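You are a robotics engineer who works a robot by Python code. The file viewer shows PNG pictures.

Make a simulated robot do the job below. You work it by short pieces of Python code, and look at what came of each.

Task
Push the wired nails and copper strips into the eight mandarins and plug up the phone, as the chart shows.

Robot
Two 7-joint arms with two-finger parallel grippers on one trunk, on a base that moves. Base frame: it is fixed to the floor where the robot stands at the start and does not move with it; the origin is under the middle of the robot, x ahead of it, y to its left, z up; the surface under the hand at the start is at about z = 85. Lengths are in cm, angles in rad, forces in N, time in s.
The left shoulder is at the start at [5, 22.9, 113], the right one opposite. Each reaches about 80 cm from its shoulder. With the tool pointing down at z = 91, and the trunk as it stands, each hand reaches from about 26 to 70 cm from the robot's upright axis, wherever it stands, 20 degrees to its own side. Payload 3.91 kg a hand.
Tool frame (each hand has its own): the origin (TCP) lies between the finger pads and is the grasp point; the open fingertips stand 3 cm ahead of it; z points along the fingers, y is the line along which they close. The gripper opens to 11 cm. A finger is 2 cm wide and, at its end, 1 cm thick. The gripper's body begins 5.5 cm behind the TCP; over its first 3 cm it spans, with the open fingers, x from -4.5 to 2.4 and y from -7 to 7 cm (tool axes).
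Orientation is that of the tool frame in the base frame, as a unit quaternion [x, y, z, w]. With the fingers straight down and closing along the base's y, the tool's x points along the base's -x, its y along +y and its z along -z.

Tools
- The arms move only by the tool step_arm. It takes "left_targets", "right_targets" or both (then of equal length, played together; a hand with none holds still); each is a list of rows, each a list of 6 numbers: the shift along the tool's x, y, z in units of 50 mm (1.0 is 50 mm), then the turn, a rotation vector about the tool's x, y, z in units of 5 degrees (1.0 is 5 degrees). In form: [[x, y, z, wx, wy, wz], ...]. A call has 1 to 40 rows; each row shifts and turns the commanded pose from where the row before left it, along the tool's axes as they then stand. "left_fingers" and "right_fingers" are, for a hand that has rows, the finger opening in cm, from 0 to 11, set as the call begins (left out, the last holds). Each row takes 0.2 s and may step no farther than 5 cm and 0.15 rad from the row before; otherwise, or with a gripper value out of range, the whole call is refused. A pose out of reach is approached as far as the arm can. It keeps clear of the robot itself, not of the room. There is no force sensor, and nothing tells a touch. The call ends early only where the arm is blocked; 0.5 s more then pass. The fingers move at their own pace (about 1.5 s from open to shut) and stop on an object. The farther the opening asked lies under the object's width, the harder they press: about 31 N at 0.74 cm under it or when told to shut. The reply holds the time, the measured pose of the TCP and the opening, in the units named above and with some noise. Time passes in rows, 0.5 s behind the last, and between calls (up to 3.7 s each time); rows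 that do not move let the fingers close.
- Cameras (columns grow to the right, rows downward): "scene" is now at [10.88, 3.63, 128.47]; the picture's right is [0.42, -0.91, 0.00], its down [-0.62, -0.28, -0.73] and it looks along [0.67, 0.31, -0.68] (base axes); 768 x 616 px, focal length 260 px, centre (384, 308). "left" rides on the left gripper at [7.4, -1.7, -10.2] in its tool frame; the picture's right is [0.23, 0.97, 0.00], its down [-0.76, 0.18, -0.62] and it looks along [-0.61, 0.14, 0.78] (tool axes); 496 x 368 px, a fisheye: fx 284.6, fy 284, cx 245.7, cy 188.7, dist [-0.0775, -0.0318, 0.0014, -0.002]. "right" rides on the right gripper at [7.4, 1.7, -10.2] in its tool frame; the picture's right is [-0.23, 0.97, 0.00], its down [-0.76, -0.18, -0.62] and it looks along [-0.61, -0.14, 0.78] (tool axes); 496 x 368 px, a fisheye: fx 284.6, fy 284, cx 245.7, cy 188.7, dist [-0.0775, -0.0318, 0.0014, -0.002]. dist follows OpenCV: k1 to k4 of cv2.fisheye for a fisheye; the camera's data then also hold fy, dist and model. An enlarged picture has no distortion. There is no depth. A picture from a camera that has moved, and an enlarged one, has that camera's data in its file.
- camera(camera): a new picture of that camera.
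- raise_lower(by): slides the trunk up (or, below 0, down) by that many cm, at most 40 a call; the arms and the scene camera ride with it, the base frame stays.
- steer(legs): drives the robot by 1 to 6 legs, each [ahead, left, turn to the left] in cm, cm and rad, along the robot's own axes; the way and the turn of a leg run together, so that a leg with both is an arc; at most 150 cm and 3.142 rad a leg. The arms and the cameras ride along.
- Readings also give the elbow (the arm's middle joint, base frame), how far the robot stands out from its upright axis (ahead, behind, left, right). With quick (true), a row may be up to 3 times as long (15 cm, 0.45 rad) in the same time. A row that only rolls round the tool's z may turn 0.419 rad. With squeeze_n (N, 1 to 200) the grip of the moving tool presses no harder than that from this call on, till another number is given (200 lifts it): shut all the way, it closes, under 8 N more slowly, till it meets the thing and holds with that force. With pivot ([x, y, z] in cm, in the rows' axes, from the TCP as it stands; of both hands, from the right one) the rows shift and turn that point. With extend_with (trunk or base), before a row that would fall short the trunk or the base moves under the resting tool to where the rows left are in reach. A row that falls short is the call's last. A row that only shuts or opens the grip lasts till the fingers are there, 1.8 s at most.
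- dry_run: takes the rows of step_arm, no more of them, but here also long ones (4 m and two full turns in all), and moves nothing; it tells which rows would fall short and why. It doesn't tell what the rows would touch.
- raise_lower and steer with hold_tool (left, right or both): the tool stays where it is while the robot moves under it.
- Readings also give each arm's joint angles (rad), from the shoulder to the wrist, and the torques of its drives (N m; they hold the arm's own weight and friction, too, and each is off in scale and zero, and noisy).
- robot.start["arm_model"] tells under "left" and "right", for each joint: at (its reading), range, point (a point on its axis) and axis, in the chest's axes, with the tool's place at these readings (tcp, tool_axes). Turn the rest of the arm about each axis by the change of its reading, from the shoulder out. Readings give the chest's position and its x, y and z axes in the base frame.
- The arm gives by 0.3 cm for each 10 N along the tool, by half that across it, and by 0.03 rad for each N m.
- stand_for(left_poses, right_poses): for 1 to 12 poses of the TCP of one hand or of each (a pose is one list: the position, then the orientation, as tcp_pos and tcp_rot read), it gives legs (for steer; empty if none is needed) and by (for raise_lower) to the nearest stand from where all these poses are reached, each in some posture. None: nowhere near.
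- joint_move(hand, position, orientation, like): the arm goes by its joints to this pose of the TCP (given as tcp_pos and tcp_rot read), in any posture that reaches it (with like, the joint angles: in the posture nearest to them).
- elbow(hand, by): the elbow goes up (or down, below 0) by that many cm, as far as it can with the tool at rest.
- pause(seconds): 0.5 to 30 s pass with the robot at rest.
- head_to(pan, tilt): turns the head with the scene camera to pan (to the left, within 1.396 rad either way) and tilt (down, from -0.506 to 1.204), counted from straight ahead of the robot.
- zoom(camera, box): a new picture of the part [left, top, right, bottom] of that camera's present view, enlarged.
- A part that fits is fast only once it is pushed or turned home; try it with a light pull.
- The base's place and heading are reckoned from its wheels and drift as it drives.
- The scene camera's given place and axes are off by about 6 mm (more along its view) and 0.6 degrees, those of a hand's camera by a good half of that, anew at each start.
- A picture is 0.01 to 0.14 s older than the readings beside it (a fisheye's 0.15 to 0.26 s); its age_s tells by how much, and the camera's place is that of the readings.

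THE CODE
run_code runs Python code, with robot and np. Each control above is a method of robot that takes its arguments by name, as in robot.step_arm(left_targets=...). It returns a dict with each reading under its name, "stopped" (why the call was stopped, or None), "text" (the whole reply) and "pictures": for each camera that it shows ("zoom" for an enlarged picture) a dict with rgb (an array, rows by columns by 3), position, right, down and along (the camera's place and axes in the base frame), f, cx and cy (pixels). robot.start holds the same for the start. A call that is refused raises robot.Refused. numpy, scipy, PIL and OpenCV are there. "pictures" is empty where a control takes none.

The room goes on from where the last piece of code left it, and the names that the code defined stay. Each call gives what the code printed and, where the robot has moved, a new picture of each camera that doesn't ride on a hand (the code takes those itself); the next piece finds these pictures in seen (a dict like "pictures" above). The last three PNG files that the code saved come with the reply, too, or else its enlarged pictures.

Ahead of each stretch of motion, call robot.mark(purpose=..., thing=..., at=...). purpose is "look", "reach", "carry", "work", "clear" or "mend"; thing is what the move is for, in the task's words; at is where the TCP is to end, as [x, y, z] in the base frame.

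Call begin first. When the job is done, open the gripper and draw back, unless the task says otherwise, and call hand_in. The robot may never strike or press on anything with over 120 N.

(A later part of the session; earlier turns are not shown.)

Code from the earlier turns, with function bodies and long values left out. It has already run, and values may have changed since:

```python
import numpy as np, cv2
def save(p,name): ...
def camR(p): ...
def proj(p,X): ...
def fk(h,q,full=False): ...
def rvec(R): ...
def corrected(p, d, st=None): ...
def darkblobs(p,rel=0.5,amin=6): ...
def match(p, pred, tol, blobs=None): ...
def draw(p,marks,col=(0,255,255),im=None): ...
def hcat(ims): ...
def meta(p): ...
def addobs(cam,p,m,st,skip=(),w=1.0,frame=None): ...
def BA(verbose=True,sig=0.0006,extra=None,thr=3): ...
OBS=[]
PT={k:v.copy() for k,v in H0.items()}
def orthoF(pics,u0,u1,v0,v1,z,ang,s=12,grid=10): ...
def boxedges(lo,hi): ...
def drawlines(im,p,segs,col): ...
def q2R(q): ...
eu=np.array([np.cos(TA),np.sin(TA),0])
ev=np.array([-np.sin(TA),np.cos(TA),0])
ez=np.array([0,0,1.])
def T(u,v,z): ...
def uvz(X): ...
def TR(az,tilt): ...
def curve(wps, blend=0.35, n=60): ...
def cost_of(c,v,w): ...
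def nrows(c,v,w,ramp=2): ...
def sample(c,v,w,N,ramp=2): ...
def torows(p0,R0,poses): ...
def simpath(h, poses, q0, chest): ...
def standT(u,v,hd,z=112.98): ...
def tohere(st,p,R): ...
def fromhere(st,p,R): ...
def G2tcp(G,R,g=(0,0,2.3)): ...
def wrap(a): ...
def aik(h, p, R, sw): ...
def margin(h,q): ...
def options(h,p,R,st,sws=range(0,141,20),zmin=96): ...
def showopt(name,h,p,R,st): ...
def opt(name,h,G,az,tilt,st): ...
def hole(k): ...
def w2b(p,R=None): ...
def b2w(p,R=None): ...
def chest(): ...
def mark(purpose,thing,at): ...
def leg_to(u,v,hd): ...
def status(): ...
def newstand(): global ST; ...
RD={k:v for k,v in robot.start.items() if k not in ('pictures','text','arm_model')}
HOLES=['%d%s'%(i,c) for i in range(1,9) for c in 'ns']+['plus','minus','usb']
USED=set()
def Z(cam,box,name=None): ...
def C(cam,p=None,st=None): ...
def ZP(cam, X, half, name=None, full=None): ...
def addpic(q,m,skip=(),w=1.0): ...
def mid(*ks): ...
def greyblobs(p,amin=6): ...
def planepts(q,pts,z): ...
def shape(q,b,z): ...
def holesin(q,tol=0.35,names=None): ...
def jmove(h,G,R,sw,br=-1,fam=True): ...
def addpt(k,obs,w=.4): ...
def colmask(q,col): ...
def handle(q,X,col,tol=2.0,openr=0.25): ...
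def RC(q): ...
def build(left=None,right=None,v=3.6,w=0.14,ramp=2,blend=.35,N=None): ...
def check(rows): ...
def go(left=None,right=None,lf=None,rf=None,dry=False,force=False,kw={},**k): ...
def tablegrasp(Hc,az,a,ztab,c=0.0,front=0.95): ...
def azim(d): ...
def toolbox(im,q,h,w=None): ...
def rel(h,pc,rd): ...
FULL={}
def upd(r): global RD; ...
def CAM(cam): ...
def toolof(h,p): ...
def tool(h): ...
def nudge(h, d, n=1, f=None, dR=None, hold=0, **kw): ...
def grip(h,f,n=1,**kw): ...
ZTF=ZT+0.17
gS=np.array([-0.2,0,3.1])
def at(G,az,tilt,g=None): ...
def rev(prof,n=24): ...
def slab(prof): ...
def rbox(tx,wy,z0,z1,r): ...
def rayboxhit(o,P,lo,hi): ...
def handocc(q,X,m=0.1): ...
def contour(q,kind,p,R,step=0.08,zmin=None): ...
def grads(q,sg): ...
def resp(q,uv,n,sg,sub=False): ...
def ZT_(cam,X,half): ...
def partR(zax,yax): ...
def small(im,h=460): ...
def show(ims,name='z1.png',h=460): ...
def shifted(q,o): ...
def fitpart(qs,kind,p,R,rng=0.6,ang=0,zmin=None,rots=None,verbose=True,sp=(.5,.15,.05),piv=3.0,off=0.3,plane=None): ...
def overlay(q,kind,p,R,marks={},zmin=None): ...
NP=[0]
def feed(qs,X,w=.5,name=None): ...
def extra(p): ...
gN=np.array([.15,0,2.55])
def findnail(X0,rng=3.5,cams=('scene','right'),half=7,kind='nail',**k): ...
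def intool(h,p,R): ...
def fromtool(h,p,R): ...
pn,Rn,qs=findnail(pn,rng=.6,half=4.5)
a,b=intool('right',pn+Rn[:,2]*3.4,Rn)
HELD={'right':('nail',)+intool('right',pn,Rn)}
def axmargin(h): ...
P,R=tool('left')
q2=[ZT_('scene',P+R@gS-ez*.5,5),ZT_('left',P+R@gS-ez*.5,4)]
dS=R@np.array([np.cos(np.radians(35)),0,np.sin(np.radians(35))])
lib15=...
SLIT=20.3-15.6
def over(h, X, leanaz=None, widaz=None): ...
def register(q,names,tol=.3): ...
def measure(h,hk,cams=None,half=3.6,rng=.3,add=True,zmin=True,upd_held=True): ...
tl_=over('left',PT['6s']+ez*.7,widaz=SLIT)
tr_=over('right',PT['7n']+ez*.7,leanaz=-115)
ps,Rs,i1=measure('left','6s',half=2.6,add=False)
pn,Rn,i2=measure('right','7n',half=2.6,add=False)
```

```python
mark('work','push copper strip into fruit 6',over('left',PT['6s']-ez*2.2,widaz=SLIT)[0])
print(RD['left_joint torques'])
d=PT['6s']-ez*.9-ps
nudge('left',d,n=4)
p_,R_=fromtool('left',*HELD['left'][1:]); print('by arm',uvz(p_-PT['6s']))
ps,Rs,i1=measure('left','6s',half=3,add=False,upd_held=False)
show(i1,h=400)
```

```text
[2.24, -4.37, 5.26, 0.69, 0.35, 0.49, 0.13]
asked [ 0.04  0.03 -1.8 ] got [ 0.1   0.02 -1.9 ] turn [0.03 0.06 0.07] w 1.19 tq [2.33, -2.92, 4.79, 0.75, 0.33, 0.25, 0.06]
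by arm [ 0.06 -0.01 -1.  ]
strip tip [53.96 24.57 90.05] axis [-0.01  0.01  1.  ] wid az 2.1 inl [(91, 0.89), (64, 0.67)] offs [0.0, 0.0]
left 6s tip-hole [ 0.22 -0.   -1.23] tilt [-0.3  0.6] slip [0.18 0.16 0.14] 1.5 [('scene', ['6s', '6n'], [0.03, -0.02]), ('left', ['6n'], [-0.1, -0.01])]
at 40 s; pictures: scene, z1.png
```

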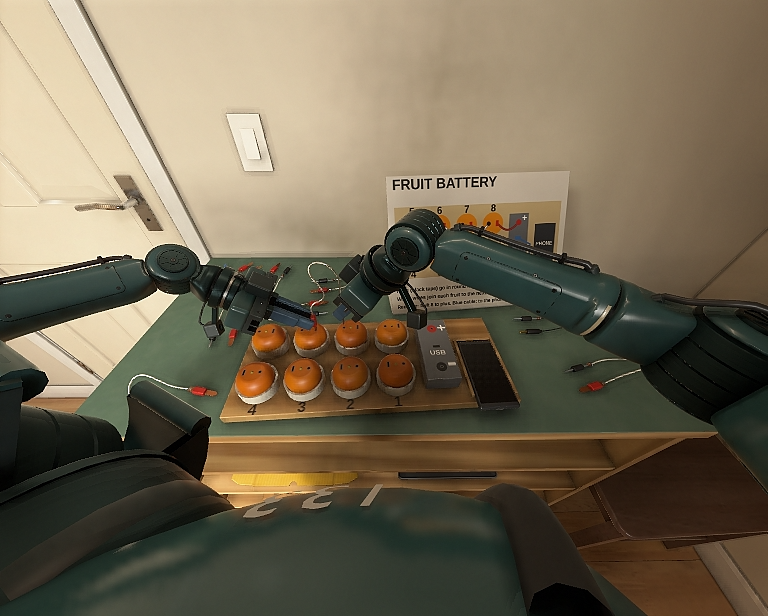

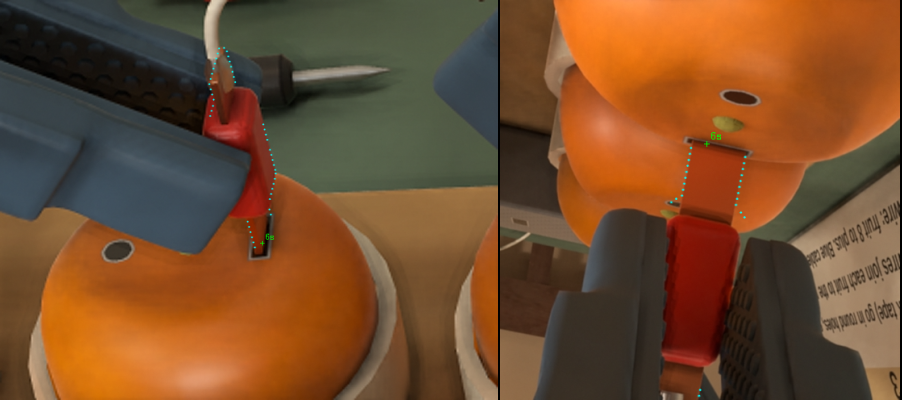

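```python
def depth(h,hk):
    p_,R_=fromtool(h,*HELD[h][1:]); d=uvz(p_-PT[hk]); print(h,hk,'by arm',d); return -d[2]
nudge('left',-ez*1.35-eu*.03,n=4); depth('left','6s')
show([ZP('scene',PT['6s']+ez*1,3.5),ZP('left',PT['6s']+ez*1,3)],h=400)
```

```text
asked [-0.03 -0.   -1.35] got [-0.11 -0.03 -1.09] turn [-0.26 -0.21  0.06] w 1.19 tq [0.41, -3.84, 2.72, 0.6, -0.1, -0.54, 0.05]
left 6s by arm [-0.03 -0.06 -2.08]
at 41 s; pictures: scene, z1.png
```

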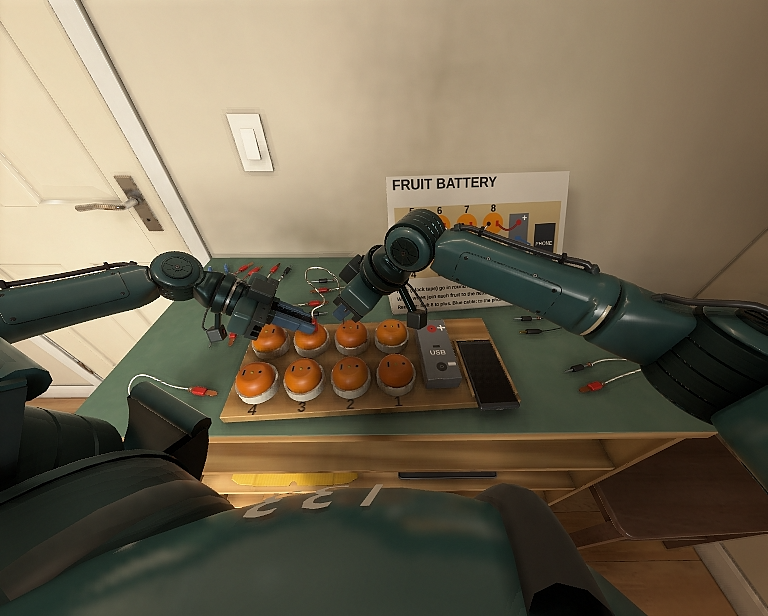

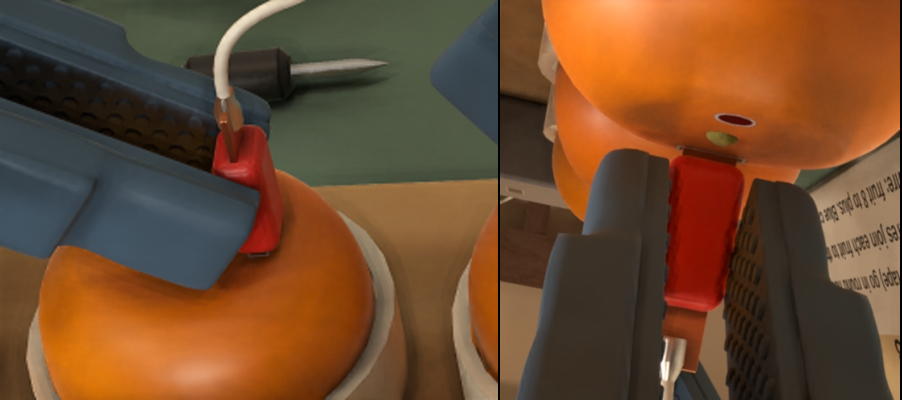

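```python
def force(h,t0,t1=None,at=None):
    t1=np.array(RD[h+'_joint torques'] if t1 is None else t1); q=RD[h+'_joint angles']; p,R,P,A=fk(h,q,True); p=p+R@np.array([0,0,3.])
    J=np.cross(A,p-P)/100; w=1/np.array([1,1,.6,.6,.25,.25,.2]); F=np.linalg.lstsq(J*w[:,None],(t1-np.array(t0))*w,rcond=None)[0]
    return uvz(chest()[1]@F)   # force the hand exerts
t0=[2.33,-2.92,4.79,0.75,0.33,0.25,0.06]; print(force('left',t0))
nudge('left',-ez*.3,n=2); depth('left','6s'); print(force('left',t0))
show([ZP('scene',PT['6s']+ez*1,3),ZP('left',PT['6s']+ez*.6,2)],h=400)
```

```text
[-1.58 -0.69 -5.53]
asked [ 0.   0.  -0.3] got [ 0.04  0.   -0.08] turn [-0.33 -0.07  0.  ] w 1.19 tq [-0.86, -2.08, 0.11, -0.49, -0.81, -0.95, -0.04]
left 6s by arm [ 0.02 -0.09 -2.14]
[ -1.81   1.36 -11.34]
at 42 s; pictures: scene, z1.png
```

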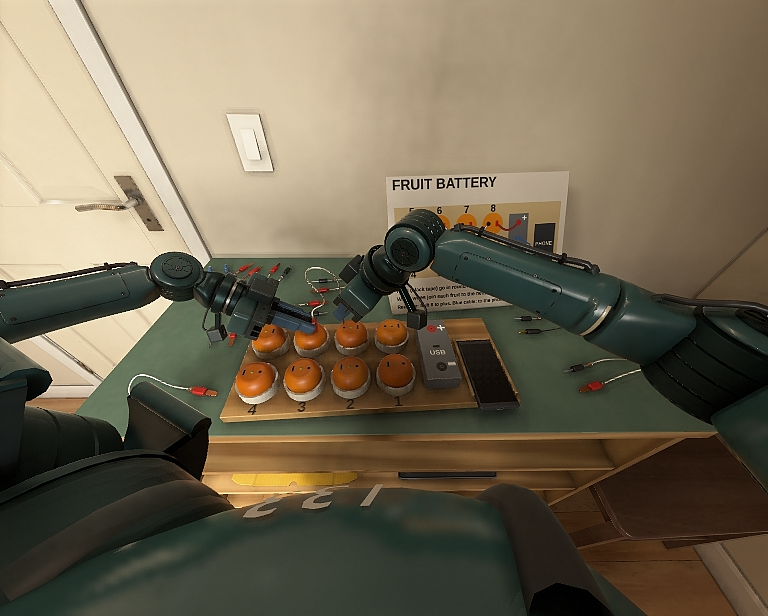

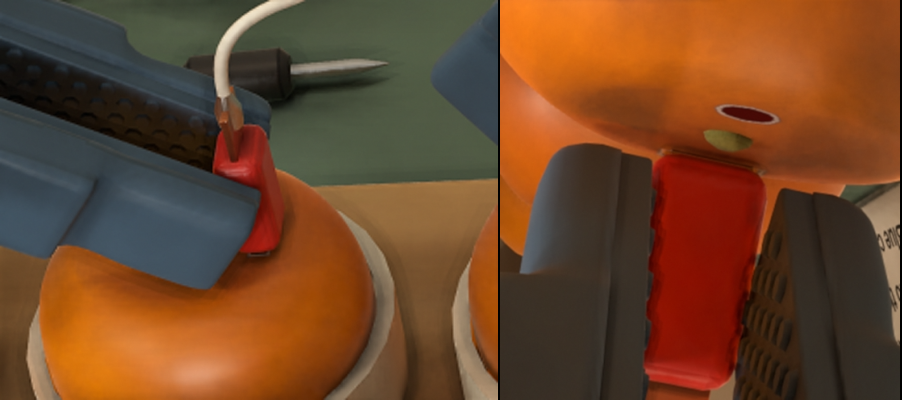

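```python
nudge('left',-ez*.25,n=1); depth('left','6s'); print(force('left',t0)); a1=ZP('left',PT['6s']+ez*.6,2)
nudge('left',ez*.95,n=3); depth('left','6s'); print(force('left',t0)); a2=ZP('left',PT['6s']+ez*.6,2)
show([a1,a2,ZP('scene',PT['6s']+ez*1,3)],h=400)
```

```text
asked [ 0.    0.   -0.25] got [ 0.03 -0.01  0.09] turn [-0.09 -0.22  0.11] w 1.19 tq [-1.8, -3.79, -1.03, -0.66, -1.0, -1.21, -0.05]
left 6s by arm [ 0.07 -0.1  -2.04]
[ -1.51  -1.38 -15.4 ]
asked [0.   0.   0.95] got [-0.06 -0.01  0.09] turn [ 0.81  0.38 -0.13] w 1.19 tq [2.5, -4.17, 5.17, 1.74, 0.55, 0.16, 0.09]
left 6s by arm [-0.02 -0.05 -1.99]
[-0.7  -2.36  0.63]
at 43 s; pictures: scene, z1.png
```

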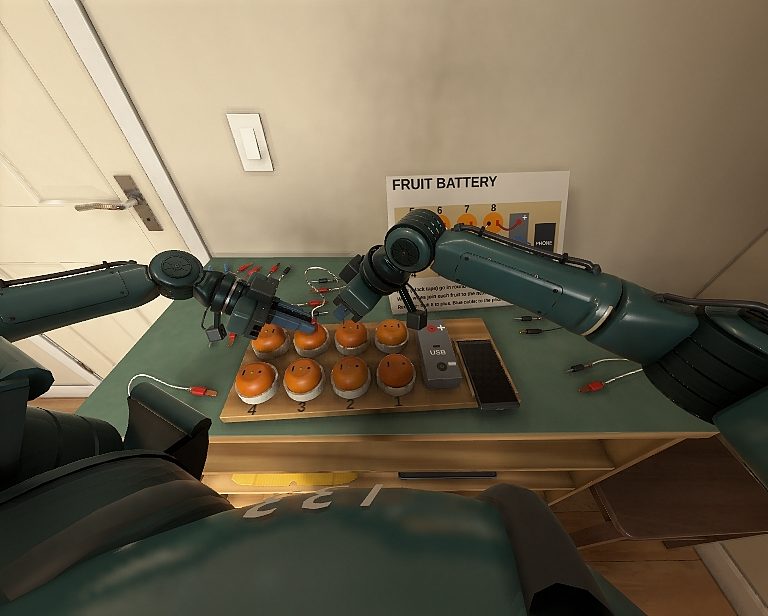

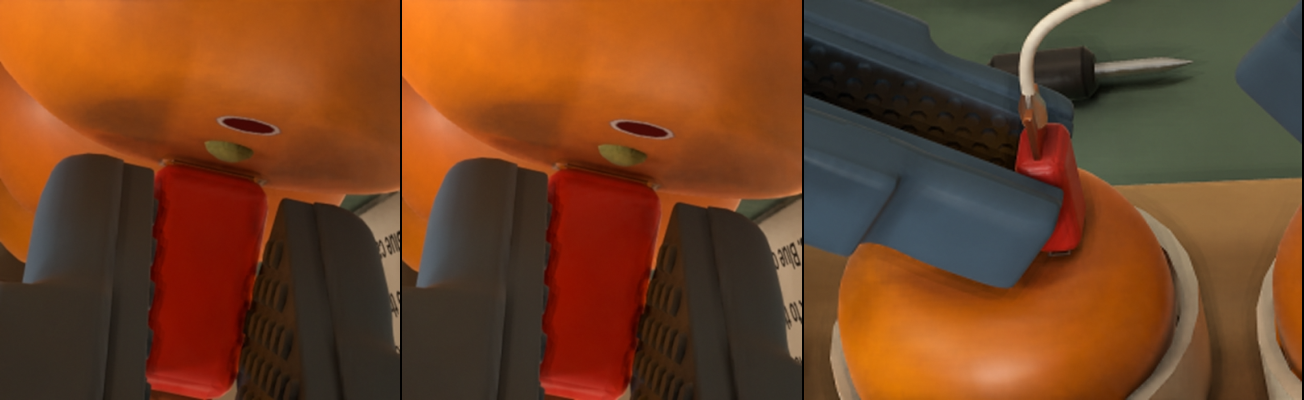

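```python
nudge('left',ez*.22,n=1); depth('left','6s'); print(force('left',t0)); a3=ZP('left',PT['6s']+ez*.6,2)
show([a2,a3],h=400)
```

```text
asked [0.   0.   0.22] got [0.01 0.12 0.19] turn [ 0.04  0.15 -0.26] w 1.19 tq [3.21, -2.95, 5.19, 1.27, 0.53, 0.34, 0.11]
left 6s by arm [-0.03  0.08 -1.8 ]
[-0.25 -0.61  1.58]
at 44 s; pictures: scene, z1.png
```

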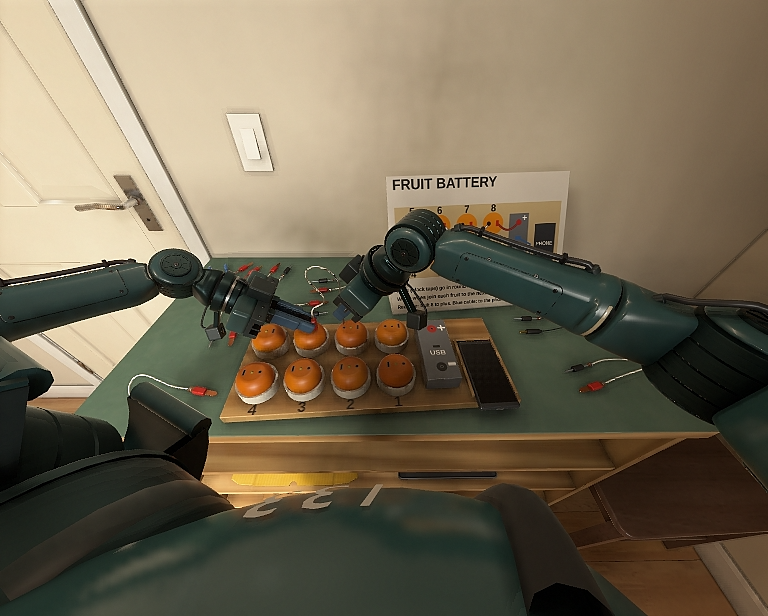

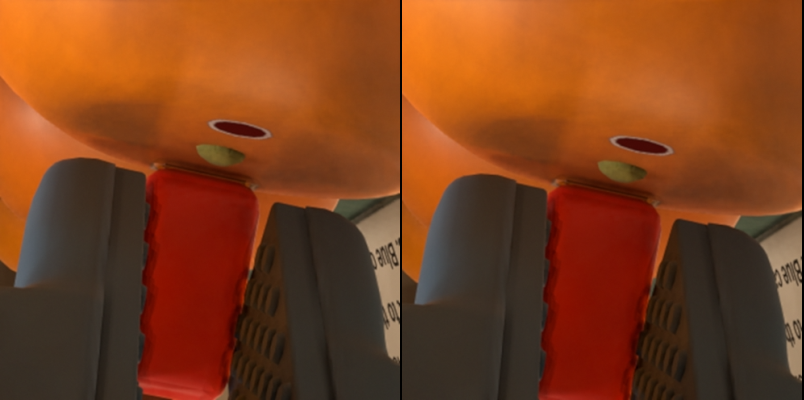

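```python
nudge('left',-ez*.22,n=1)
P,R=tool('left'); mark('clear','copper strip in fruit 6',P-R[:,2]*6+ez*3)
grip('left',2.6); USED.add('6s')
r=go(left=[(P-R[:,2]*3.5,R),(P-R[:,2]*7+ez*6,R)],v=3)
lib16=r'''
def tq(h): return np.array(RD[h+'_joint torques'])
def push(h,hk,tip,D=2.1,over_=.7,pull=.18,first=1.0,name=None):
    P,R=tool(h); mark('work',name or hk,P+PT[hk]-ez*D-tip); t0=tq(h)
    nudge(h,PT[hk]-ez*first-tip,n=4); F=force(h,t0); d=depth(h,hk); print('F',F)
    if F[2]<-5 or d<first-.3: print('RESISTS'); return [ZP('scene',PT[hk]+ez,3.2),ZP(h,PT[hk]+ez*.6,2.2)]
    nudge(h,-ez*(D-first+over_),n=4); F=force(h,t0); d=depth(h,hk); print('F',F); a=ZP(h,PT[hk]+ez*.6,2.2)
    if pull is None: return [a,ZP('scene',PT[hk]+ez,3.2)]
    nudge(h,ez*(over_+pull),n=2); F=force(h,t0); d=depth(h,hk); print('F',F); b=ZP(h,PT[hk]+ez*.6,2.2)
    return [a,b,ZP('scene',PT[hk]+ez,3.2)]
'''
open('lib16.py','w').write(lib16); exec(lib16)
pn,Rn,i2=measure('right','7n',half=2.8,add=False)
ims=push('right','7n',pn,name='push nail into fruit 7')
show(ims,h=400)
```

```text
asked [ 0.    0.   -0.22] got [-0.06 -0.17 -0.12] turn [-0.19 -0.07  0.28] w 1.19 tq [2.18, -3.81, 4.94, 1.22, 0.41, 0.42, 0.09]
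left grip 2.6 moved [ 0.    0.06 -0.  ] [ 0.    0.06 -0.13]
left 6 rows; err [-0.14  0.09  0.12] 0.12 deg w 2.6 q [ 1.92  1.99 -1.73  2.11  2.32 -1.19 -1.  ] elb [ 25.  62. 109.]
nail tip [54.37 19.11 91.99] axis [0.01 0.01 1.  ] wid az -0.7 inl [(46, 1.0), (164, 0.52)] offs [0.01, 0.01]
right 7n tip-hole [ 0.03 -0.06  0.69] tilt [0.4 0.5] slip [ 0.11 -0.03  0.21] 0.3 [('scene', ['7n', '7s'], [-0.03, -0.02]), ('right', ['7n', '7s'], [0.04, 0.16])]
asked [-0.03  0.06 -1.69] got [ 0.18  0.15 -1.65] turn [-0.03 -0.14  0.09] w 1.07 tq [17.96, 0.4, 5.27, 0.62, -0.23, 0.44, -0.03]
right 7n by arm [ 0.22  0.1  -0.96]
F [ 1.02  1.18 -1.65]
asked [ 0.   0.  -1.8] got [-0.18  0.01 -1.22] turn [ 0.2  -0.29  0.04] w 1.07 tq [12.46, 1.65, 1.02, 0.37, -0.3, -0.87, -0.2]
right 7n by arm [ 0.07  0.13 -2.17]
F [  0.83   1.9  -12.51]
asked [0.   0.   0.88] got [ 0.06 -0.    0.18] turn [-0.18  0.44 -0.1 ] w 1.07 tq [19.8, 0.23, 5.76, 0.6, -0.25, 0.44, -0.07]
right 7n by arm [ 0.08  0.11 -2.  ]
F [ 0.47 -0.17  0.56]
at 49 s; pictures: scene, z1.png
```

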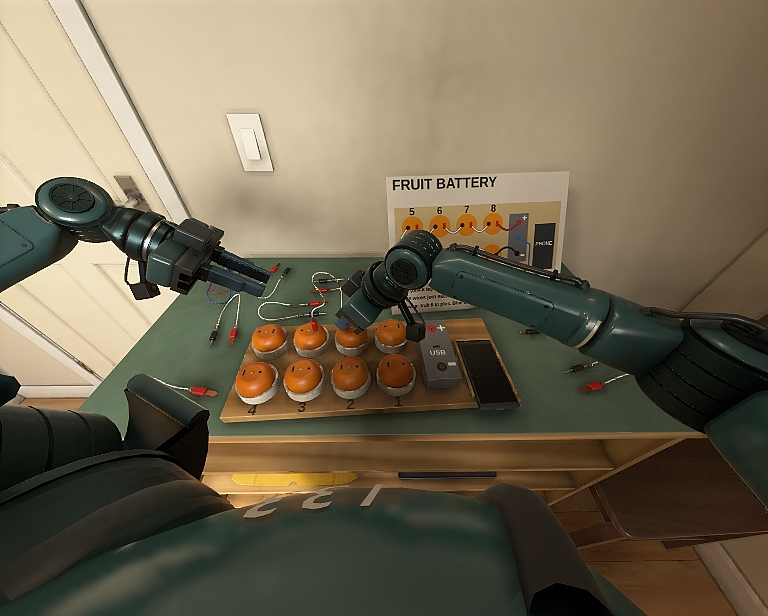

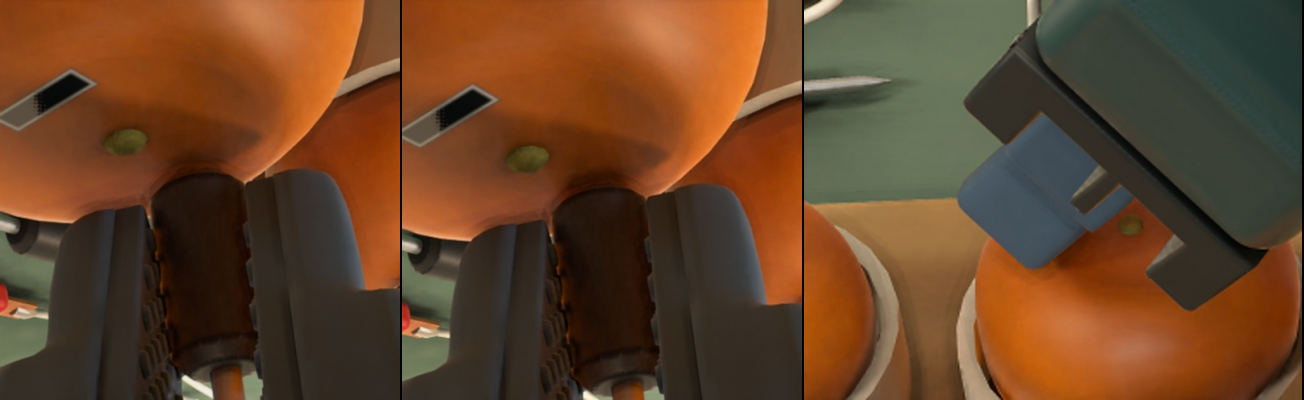

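```python
nudge('right',-ez*.15,n=1)
P,R=tool('right'); mark('clear','nail in fruit 7',P-R[:,2]*8)
grip('right',2.6); USED.add('7n'); HELD={}
lib17=r'''
def lying(kind,Hc,az,cams=('scene',),rng=1.0,half=5.5,zc=None,hl=3.4,**k):
    d=T(np.cos(np.radians(az)),np.sin(np.radians(az)),0); Hc=np.array(Hc,float); Hc[2]=ZTF+(zc if zc else {'strip':.35}.get(kind,.6))
    qs=[ZT_(c,Hc+d*.5,half if c=='scene' else half*.8) for c in cams]
    p,R=fitpart(qs,kind,Hc+d*hl,partR(-d,np.cross(ez,d)),rng=rng,plane=.02 if len(cams)==1 else .15,rots=[ez*np.radians(a) for a in ((-12,-6,0,6,12) if rng>.7 else (0,))],sp=(.5,.1,.05),off=.15,**k)
    return p+R[:,2]*hl,azim(-R[:,2]),[overlay(q,kind,p,R) for q in qs]
'''
open('lib17.py','w').write(lib17); exec(lib17)
Hc,az=T(73.1,28.05,85.2),100
pg,Rg=tablegrasp(Hc,az,30,ZTF,c=.05,front=.85)
mark('reach','copper strip of the second rear white wire',pg)
wr=[(P-R[:,2]*4,R),at(T(46,6,104),-125,-35,gN)]
wl=[at(T(63,34,102),97,-15),(pg+ez*6+ev*1,Rg),(pg+ez*2,Rg)]
r=go(left=wl,right=wr,lf=3.0,rf=2.6,v=3.4)
Hc,az,ims=lying('strip',Hc,az,cams=('scene','left'),rng=.6); print(uvz(Hc),az)
show(ims+[ZP('scene',mid('6s','7n')+ez*5,11)])
```

```text
asked [ 0.    0.   -0.15] got [ 0.03  0.07 -0.08] turn [-0.02 -0.05  0.12] w 1.07 tq [18.18, 0.32, 5.76, 0.72, -0.07, 0.59, -0.13]
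right grip 2.63 moved [0.   0.01 0.  ] [0.02 0.   0.  ]
left 14 rows; err [ 0.16  0.01 -0.22] 0.1 deg w 2.98 q [ 1.59  0.64 -1.87  1.02  1.44 -1.76 -0.62] elb [ 53.  36. 113.]
right 14 rows; err [ 0.01 -0.21 -0.16] 0.44 deg w 2.63 q [ 1.61  0.37 -1.33  1.99  1.55 -1.19  0.28] elb [ 27. -31. 115.]
strip tip [72.33 31.21 85.34] axis [ 0.17 -0.98 -0.  ] wid az -170.0 inl [(201, 0.82), (256, 0.95)] offs [0.04, 0.03]
[72.93 27.86 85.32] 100.01297247424753
at 54 s; pictures: scene, z1.png
```

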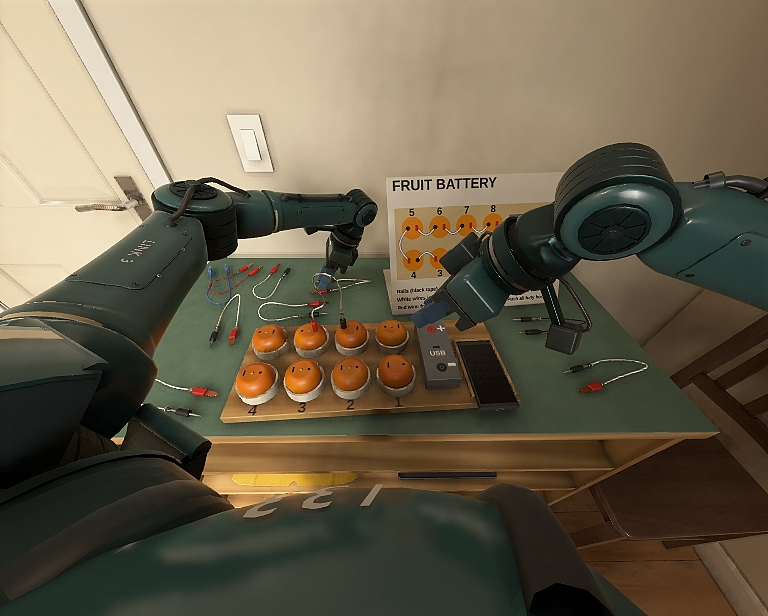

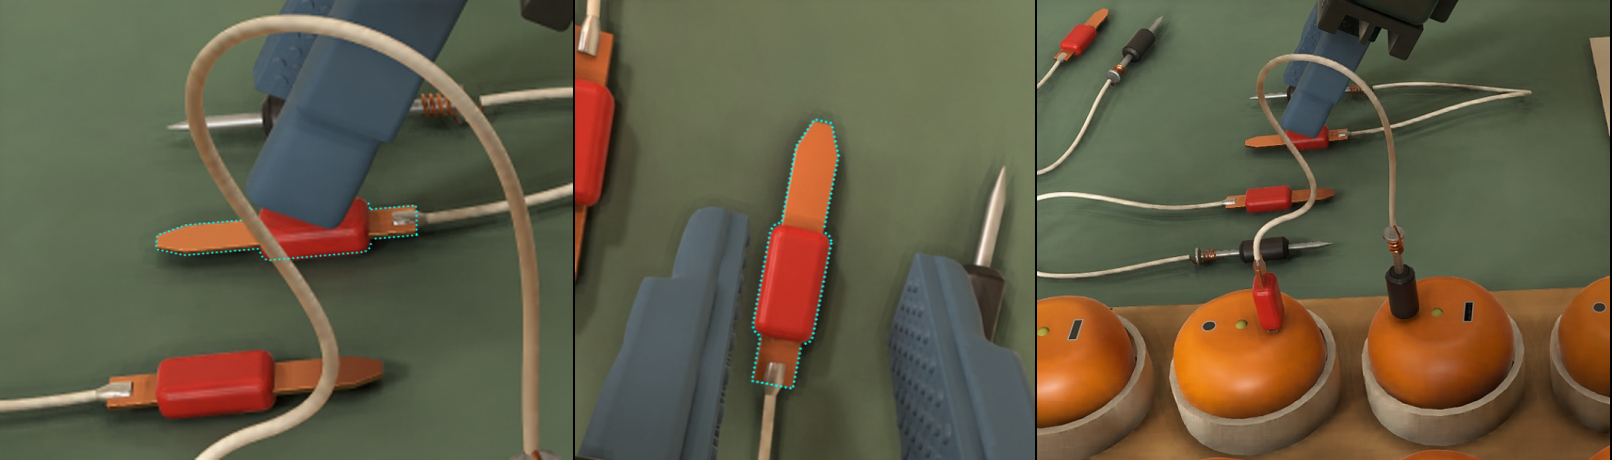

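```python
lib18=r'''
def pick(h,kind,Hc,az,a,front=.85,c=.06,hl=3.4,zc=None):
    pg,Rg=tablegrasp(Hc,az,a,ZTF,c=c,front=front); t0=tq(h)
    go(**{h:[(pg,Rg)]},v=1.0); P,R=tool(h); F=force(h,t0); d=pg-P; print('F',F)
    if F[2]<-2.5: d=ez*.12
    if np.linalg.norm(d)<.12: grip(h,0)
    else: nudge(h,d*.8,f=0,hold=4)
    dd=T(np.cos(np.radians(az)),np.sin(np.radians(az)),0); P,R=tool(h); H2=Hc-R[:,1]*((Hc-P)@R[:,1])
    HELD[h]=(kind,)+intool(h,H2+dd*hl,partR(-dd,np.cross(ez,dd))); print('corner over table',round(P[2]+3*R[2,2]-abs(R[2,0])-ZTF,2),'margin',np.round(axmargin(h),2))
    return [ZP('scene',Hc+ez*.5,4.5),ZP(h,Hc,3.5)]
def inhand(h,cams=None,rng=.5,half=4.2,hl=3.0,ang=0):
    k,pt,Rt=HELD[h]; p,R=fromtool(h,pt,Rt); qs=[ZT_(c,p+R[:,2]*2.4,half*(1.2 if c=='scene' else 1)) for c in (cams or ('scene',h))]
    p,R=fitpart(qs,k,p,R,rng=rng,off=.15,sp=(.3,.08,.05),ang=ang); a,b=intool(h,p,R)
    print(h,'in hand',a,'slip',a-pt,round(np.degrees(np.linalg.norm(rvec(b@Rt.T))),1),'b',round(np.degrees(np.arctan2(-b[0,2],-b[2,2])),1)); HELD[h]=(k,a,b); print('  margin',np.round(axmargin(h),2))
    return [overlay(q,k,p,R) for q in qs]
'''
open('lib18.py','w').write(lib18); exec(lib18)
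ims=pick('left','strip',Hc,az,30); show(ims,h=400)
```

```text
left 4 rows; err [0.22 0.05 0.11] 0.21 deg w 2.98 q [ 1.56  0.64 -1.87  1.03  1.43 -1.73 -0.6 ] elb [ 53.  36. 112.]
F [ 0.12  0.28 -0.99]
asked [-0.18 -0.04 -0.09] got [-0.16 -0.02 -0.  ] turn [-0.07 -0.17  0.49] w 1.19 tq [11.79, 0.16, 3.62, -1.44, -0.27, -0.42, 0.07]
corner over table 0.17 margin [0.34 2.07]
at 56 s; pictures: scene, z1.png
```

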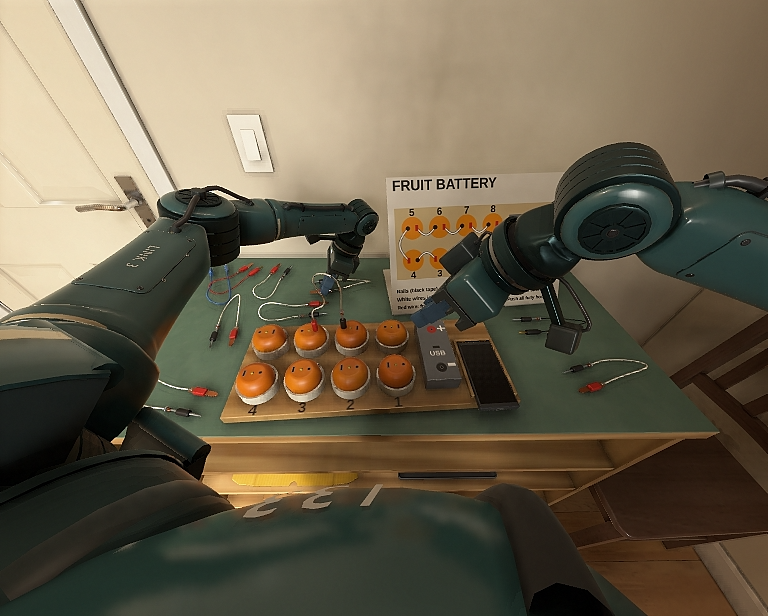

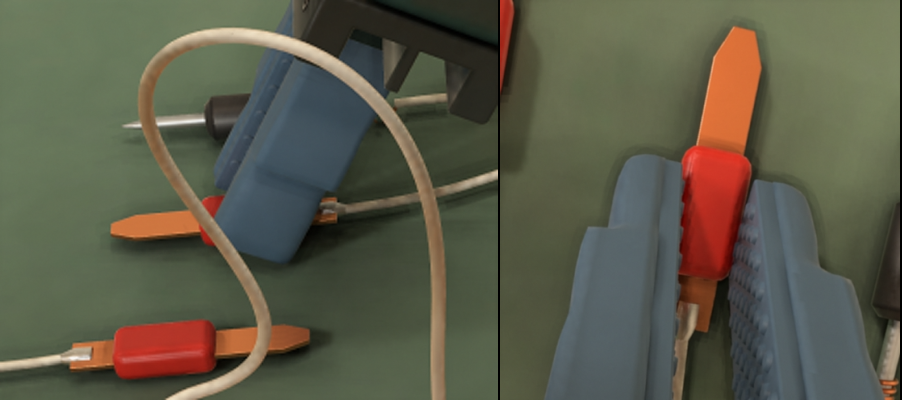

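```python
P,R=tool('left')
wp=[(P+ez*5+ev*1,R),at(T(72,31,102),98,10),at(T(68,34,116),96,-35),at(T(55,36,118.5),95,-60)]
mark('carry','white wire for fruits 5 and 6',wp[-1][0])
r=go(left=wp,v=2.8,w=.12,ramp=4)
if r is not None and not r.get('stopped'):
    leg=leg_to(7.6,20.5,0); print(leg)
    r=upd(robot.steer(legs=[leg],hold_tool='left')); newstand(); status()
```

```text
left 22 rows; err [-0.1  -0.    0.04] 0.32 deg w 1.19 q [ 2.01  1.8  -1.34  1.73  2.49 -1.6  -0.8 ] elb [ 30.  61. 111.]
[-2.6774030579802286, 7.893847938204404, 0.4127444759908707]
t 65.4 chest [  7.6  20.4 113.1] hd -0.2 out [52.5, 29.5, 54.9, 38.3]
left G [ 54.83  36.8  118.84] z [ 0.07 -0.86 -0.5 ] x [-0.05  0.5  -0.87] w 1.19 q [ 1.89  1.04 -1.48  1.59  2.55 -1.23 -0.89] elb [ 29.  69. 119.]
right G [ 44.48  29.59 104.31] z [ 0.12  0.56 -0.82] x [-0.16 -0.8  -0.58] w 2.63 q [ 1.61  0.37 -1.33  1.99  1.55 -1.19  0.28] elb [ 42. -12. 115.]
at 66 s; pictures: scene
```

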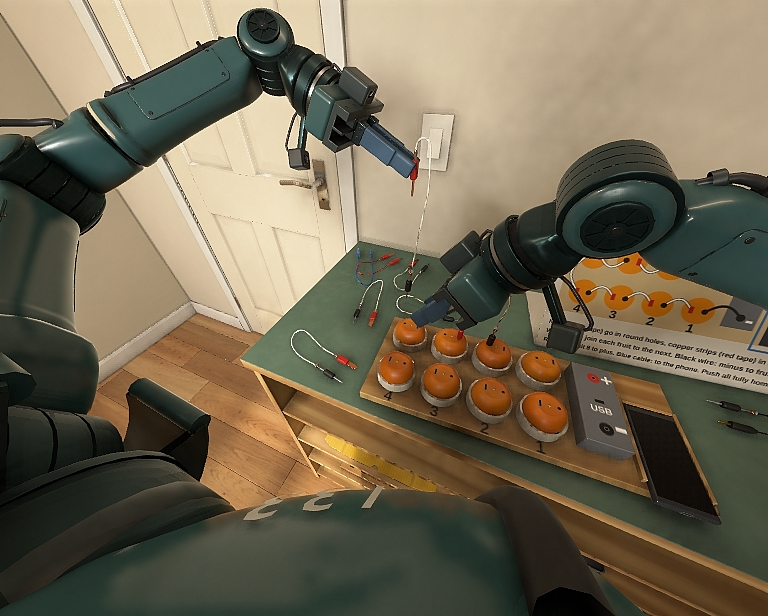

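```python
lib19=r'''
def touched(n):
    for c in 'ns':
        k='%d%s'%(n,c); NP[0]+=1; new=k+'_%d'%NP[0]; hit=False
        for o in OBS:
            if o['k']==k: o['k']=new; hit=True
        if hit: PT[new]=PT[k].copy()
def extra(p):
    r=[p[k][1]/.03 for k in p if k[:2] in ('Lc','Rc')]
    zs=np.array([p[k][2] for k in p if k[0].isdigit()]); return np.r_[r,(zs-zs.mean())/.04]
def relocate(centres,cam='scene',half=10,tol=.6):
    ims=[]
    for X in centres:
        q=ZP(cam,X,half); m=holesin(q,tol); addpic(q,m); ims.append(draw(q,m)); print(list(m))
    BA(extra=extra); return ims
'''
open('lib19.py','w').write(lib19); exec(lib19)
touched(6); touched(7); old={k:PT[k].copy() for k in HOLES}
mark('look','the board',tool('left')[0])
r=upd(robot.head_to(pan=0.05,tilt=0.76))
ims=relocate([mid('3s','6n'),mid('1n','8s')])
print({k:uvz(PT[k]-old[k]).round(2).tolist() for k in ('6n','7s','5s','4s','8n')})
show(ims)
i1=inhand('left'); pn,Rn,qs=findnail(T(55,38,95),rng=3.5,cams=('scene','right'))
show(i1+[overlay(q,'nail',pn,Rn) for q in qs],'z2.png',h=380)
```

```text
['2s', '3n', '3s', '4n', '4s', '5n', '5s', '6n']
['1n', '1s', '2n', '7s', '8n', '8s', 'plus', 'minus', 'usb']
n 176 median res 0.2 cost 63.0 it 14
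scene [ 0.3  -0.03  0.38] [-0.15 -0.1  -0.51] sd [0.1  0.12 0.08] [0.11 0.1  0.08]
left [-0.06  0.4   0.41] [-0.46  0.26 -0.04] sd [0.05 0.1  0.05] [0.1  0.1  0.09]
right [-0.35  0.    1.01] [-0.01  0.   -0.14] sd [0.05 0.08 0.06] [0.1  0.1  0.09]
stand 1 [0.03 0.25 0.03] -0.024 sd [0.05 0.06]
stand 2 [0.08 0.29 0.01] 0.146 sd [0.09 0.09]
pose noise rms 0.014 0.00024
bad []
{'6n': [-0.06, 0.0, 0.03], '7s': [0.01, 0.08, -0.03], '5s': [0.01, 0.0, 0.0], '4s': [0.01, 0.01, -0.0], '8n': [0.02, 0.0, -0.02]}
strip tip [ 54.86  36.3  114.97] axis [ 0.   -0.01  1.  ] wid az -175.5 inl [(227, 0.77), (137, 0.89)] offs [0.03, 0.03]
left in hand [2.98 0.04 4.83] slip [ 0.14  0.02 -0.06] 0.7 b 60.7
  margin [0.42 2.17]
nail tip [55.92 34.84 95.39] axis [-0.01 -0.02  1.  ] wid az -0.7 inl [(184, 0.79), (282, 0.8)] offs [0.12, 0.1]
at 68 s; pictures: scene, z1.png, z2.png
```

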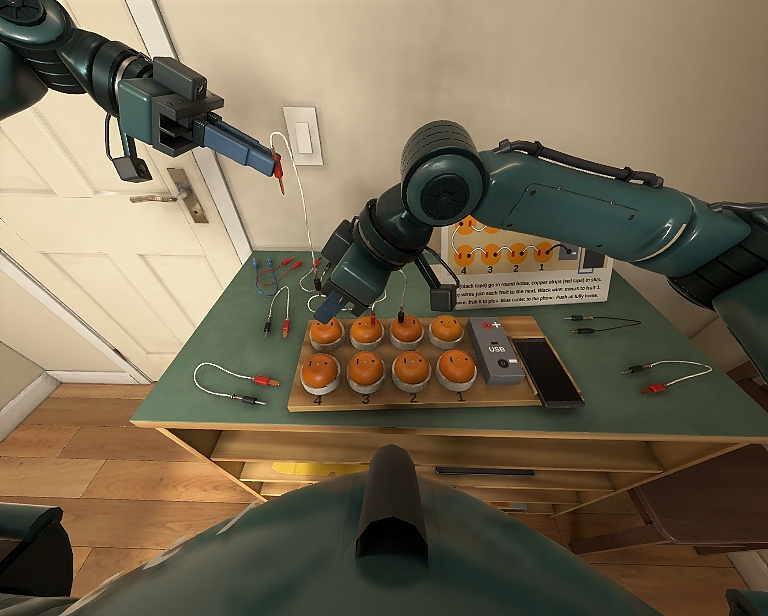

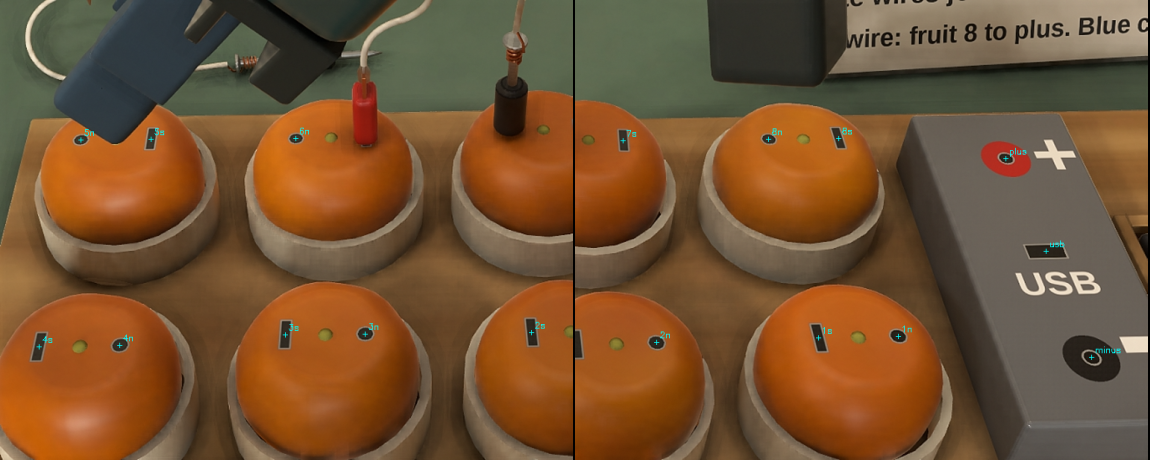

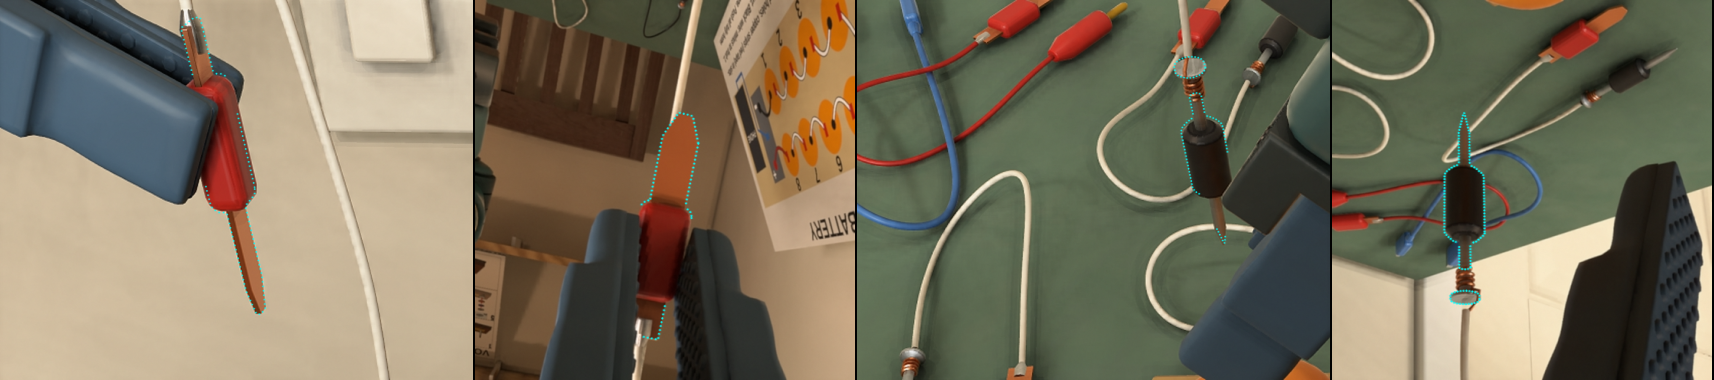

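```python
lib20=r'''
def take(h,kind,pn,Rn,az,b=35,opening=4.0,via=[],thing='nail',g=None,hl=3.4,cams=None,close=True,v=3.0):
    g=gN if g is None else g; Hn=pn+Rn[:,2]*hl; tg=at(Hn,az,-b,g); back=-TR(az,0)[:,0]
    mark('reach',thing,tg[0]); r=go(**{h:via+[(tg[0]-back*4,tg[1]),tg],h[0]+'f':opening},v=v)
    if r is None or r.get('stopped'): return []
    cams=cams or ('scene',h); qs=[ZT_(c,pn+ez*3,5 if c=='scene' else 4.2) for c in cams]
    pn,Rn=fitpart(qs,kind,pn,Rn,rng=.7,off=.2,sp=(.4,.06,.1)); a,_=intool(h,pn+Rn[:,2]*hl,Rn); P,R=tool(h); d=R@(a-g); print('off',(a-g))
    ims=[overlay(q,kind,pn,Rn) for q in qs]
    if np.linalg.norm(d)>.9 or not close: print('not closed'); return ims
    e=a-g; e[1]*=0.5 if abs(e[1])>.25 else 0; d=R@e
    if np.linalg.norm(d)<.15: grip(h,0)
    else: nudge(h,d*.85,f=0,hold=5)
    P,R=tool(h); p2=pn-R[:,1]*((pn+Rn[:,2]*hl-P)@R[:,1]); HELD[h]=(kind,)+intool(h,p2,Rn)
    return ims+inhand(h,cams=cams)
'''
open('lib20.py','w').write(lib20); exec(lib20)
FULL.clear(); pn,Rn,qs=findnail(pn,rng=1.5)
ims=take('right','nail',pn,Rn,-130,thing='nail of the white wire for fruit 6'); show(ims,h=380)
```

```text
nail tip [55.94 34.86 95.37] axis [-0.01 -0.02  1.  ] wid az -0.7 inl [(184, 0.73), (282, 0.73)] offs [0.12, 0.1]
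right 7 rows; err [-0.04  0.03 -0.04] 0.33 deg w 4.06 q [ 1.6   0.13 -1.49  1.61  1.24 -1.16  0.67] elb [ 43.  -4. 114.]
nail tip [55.59 34.63 95.31] axis [ 0.   -0.01  1.  ] wid az -0.8 inl [(120, 1.0), (287, 0.86)] offs [0.11, 0.09]
off [ 0.3   0.06 -0.18]
asked [-0.19 -0.23 -0.03] got [-0.07 -0.28  0.06] turn [-0.1   0.12 -0.45] w 1.02 tq [19.69, 1.72, 5.61, -0.04, -0.5, 0.27, -0.08]
nail tip [55.62 34.26 95.39] axis [-0.    0.01  1.  ] wid az -0.6 inl [(83, 1.0), (156, 0.79)] offs [0.08, 0.07]
right in hand [ 2.36 -0.04  5.15] slip [ 0.17 -0.06 -0.22] 1.0 b 35.2
  margin [0.34 1.49]
at 71 s; pictures: scene, z1.png
```

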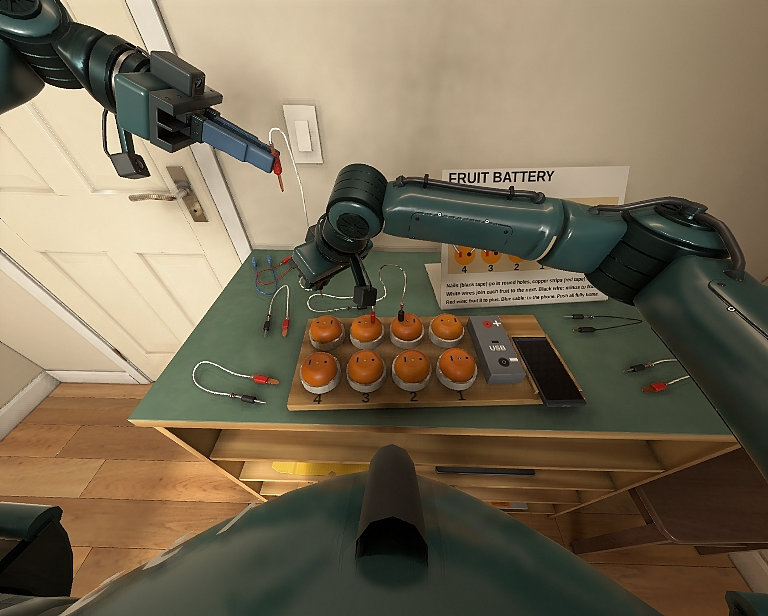

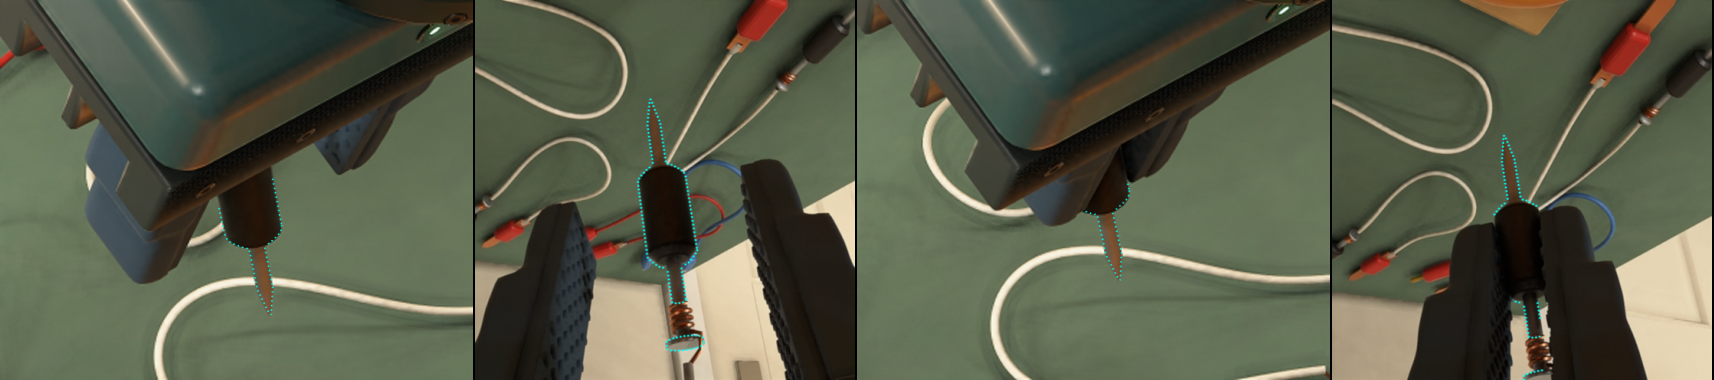

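```python
lib21=r'''
def build(left=None,right=None,v=3.6,w=0.14,ramp=2,blend=.35,N=None,span={}):
    cs={}
    for h,wp in (('left',left),('right',right)):
        if wp: cs[h]=curve([tool(h)]+list(wp),blend)
    sp={h:span.get(h,(0,1)) for h in cs}
    n=N or max(int(np.ceil(nrows(c,v,w,ramp)/(sp[h][1]-sp[h][0]))) for h,c in cs.items())
    while True:
        ps={}
        for h,c in cs.items():
            a=int(round(sp[h][0]*n)); b=max(a+1,int(round(sp[h][1]*n))); ps[h]=[c[0]]*a+sample(c,v,w,b-a,ramp)+[c[-1]]*(n-b)
        rows={h:torows(*tool(h),ps[h]) for h in ps}
        if all(np.linalg.norm(r[:3])<.98 and np.linalg.norm(r[3:])*np.radians(5)<.149 for h in rows for r in rows[h]): break
        n+=1
    return rows,ps
def handboxes(h,w):
    sg=1 if h=='right' else -1; w=w/2
    return [([-1,w,0],[1,w+1.1,3.1]),([-1,-w-1.1,0],[1,-w,3.1]),([-1.1,w,-5.5],[1.1,w+1.8,.4]),([-1.1,-w-1.8,-5.5],[1.1,-w,.4]),([-2.3,-5.6,-10.3],[2.3,5.6,-5.4]),([-4.5,-2.5,-11],[-2.2,2.5,-7]),([-3.2,-3.2,-23],[3.2,3.2,-10.3]),([6.4,1.9*sg-1.9,-13.6],[10.4,1.9*sg+1.9,-9.3]),([3,-.5+sg,-14],[7,.5+sg,-12.5])]
def surf(bx):
    out=[]
    for lo,hi in bx:
        g=[np.linspace(a,b,max(2,int((b-a)/.9)+1)) for a,b in zip(lo,hi)]; X=np.stack(np.meshgrid(*g,indexing='ij'),-1).reshape(-1,3)
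        out.append(X[(np.isclose(X,lo)|np.isclose(X,hi)).any(1)])
    return np.concatenate(out)
def boxdist(L,bx): return min(np.linalg.norm(np.maximum(np.maximum(np.array(lo)-L,L-np.array(hi)),0),axis=1).min() for lo,hi in bx)
def clearance(ps):
    n=len(next(iter(ps.values()))); ps={h:ps.get(h) or [tool(h)]*n for h in ('left','right')}
    B={h:handboxes(h,RD[h+'_grip_width']) for h in ps}; S={h:surf(B[h]) for h in ps}; hh=[]; ob={h:[] for h in ps}
    fc=np.array([mid('%dn'%i,'%ds'%i) for i in range(1,9)])
    for i in range(n):
        X={h:S[h]@ps[h][i][1].T+ps[h][i][0] for h in ps}; P,R=ps['right'][i]; hh.append(boxdist((X['left']-P)@R,B['right']))
        for h in ps:
            Y=X[h]; d={'table':Y[:,2].min()-ZTF if (uvz(Y)[:,0]>38).any() else 99}
            r=np.linalg.norm(Y[:,None,:2]-fc[None,:,:2],axis=2).min(1); dz=Y[:,2]-fc[0,2]
            d['fruit']=np.min(np.where(dz>-1.5,np.hypot(np.maximum(r-1.8,0),dz+1.5)-1.5,r-3.7))
            for k in USED:
                rr=np.linalg.norm(Y[:,:2]-PT[k][:2],axis=1); z=Y[:,2]-PT[k][2]
                d[k]=min(np.hypot(np.maximum(rr-.6,0),np.maximum(z-2.5,0)).min(),np.hypot(np.maximum(rr-.4,0),np.maximum(z-4.5,0)).min())
            U=uvz(Y); d['wall']=89.5-U[:,0].max()
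            cu=64.7+(U[:,2]-84.9)*.56-(U[:,1]-9.6)*.145
            d['chart']=np.linalg.norm(np.maximum(np.c_[U[:,1]-9.6-(U[:,0]-64.7)*.145,(cu-U[:,0])*.87,U[:,2]-112],0),axis=1).min()
            k=min(d,key=d.get); ob[h].append((round(d[k],1),k,i))
    print('clear: hands',round(min(hh),1),'@',int(np.argmin(hh)),{h:min(ob[h]) for h in ob},'of',n)
    return min(hh)
def go(left=None,right=None,lf=None,rf=None,dry=False,force=False,kw={},**k):
    rows,ps=build(left,right,**k); t=check(rows); n=len(next(iter(rows.values()))); c=clearance(ps)
    bad=('every row is in reach' not in t) or c<0.4
    if dry or (bad and not force): print('DRY' if dry else 'NOT RUN',n,'rows:',t); return None if not dry else ps
    for i in range(0,n,40):
        a={h+'_targets':r[i:i+40] for h,r in rows.items()}
        if lf is not None and 'left' in rows: a['left_fingers']=lf
        if rf is not None and 'right' in rows: a['right_fingers']=rf
        r=upd(robot.step_arm(**a,**kw))
        if r.get('stopped'): break
    for h in rows:
        p,R=tool(h); print(h,n,'rows; err',uvz(p-ps[h][-1][0]),round(np.degrees(np.linalg.norm(rvec(R.T@ps[h][-1][1]))),2),'deg w',RD[h+'_grip_width'],'q',np.array(RD[h+'_joint angles']),'elb',uvz(b2w(RD[h+'_elbow'])).round(0))
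    return r
'''
open('lib21.py','w').write(lib21); exec(lib21)
tl_=over('left',PT['5s']+ez*.7,widaz=SLIT); tr_=over('right',PT['6n']+ez*.7,leanaz=-180+SLIT)
wl=[(tl_[0]+ez*12+ev*2,tl_[1]),tl_]; wr=[(tr_[0]+ez*3+ev*1-eu*.5,tr_[1]),tr_]
ps=go(left=wl,right=wr,v=2.8,ramp=3,span={'right':(0,.75)},dry=True)
```

```text
clear: hands 0.9 @ 8 {'left': (np.float64(3.3), 'fruit', 13), 'right': (np.float64(0.6), '6s', 9)} of 14
DRY 14 rows: every row is in reach
at 71 s; pictures: scene
```

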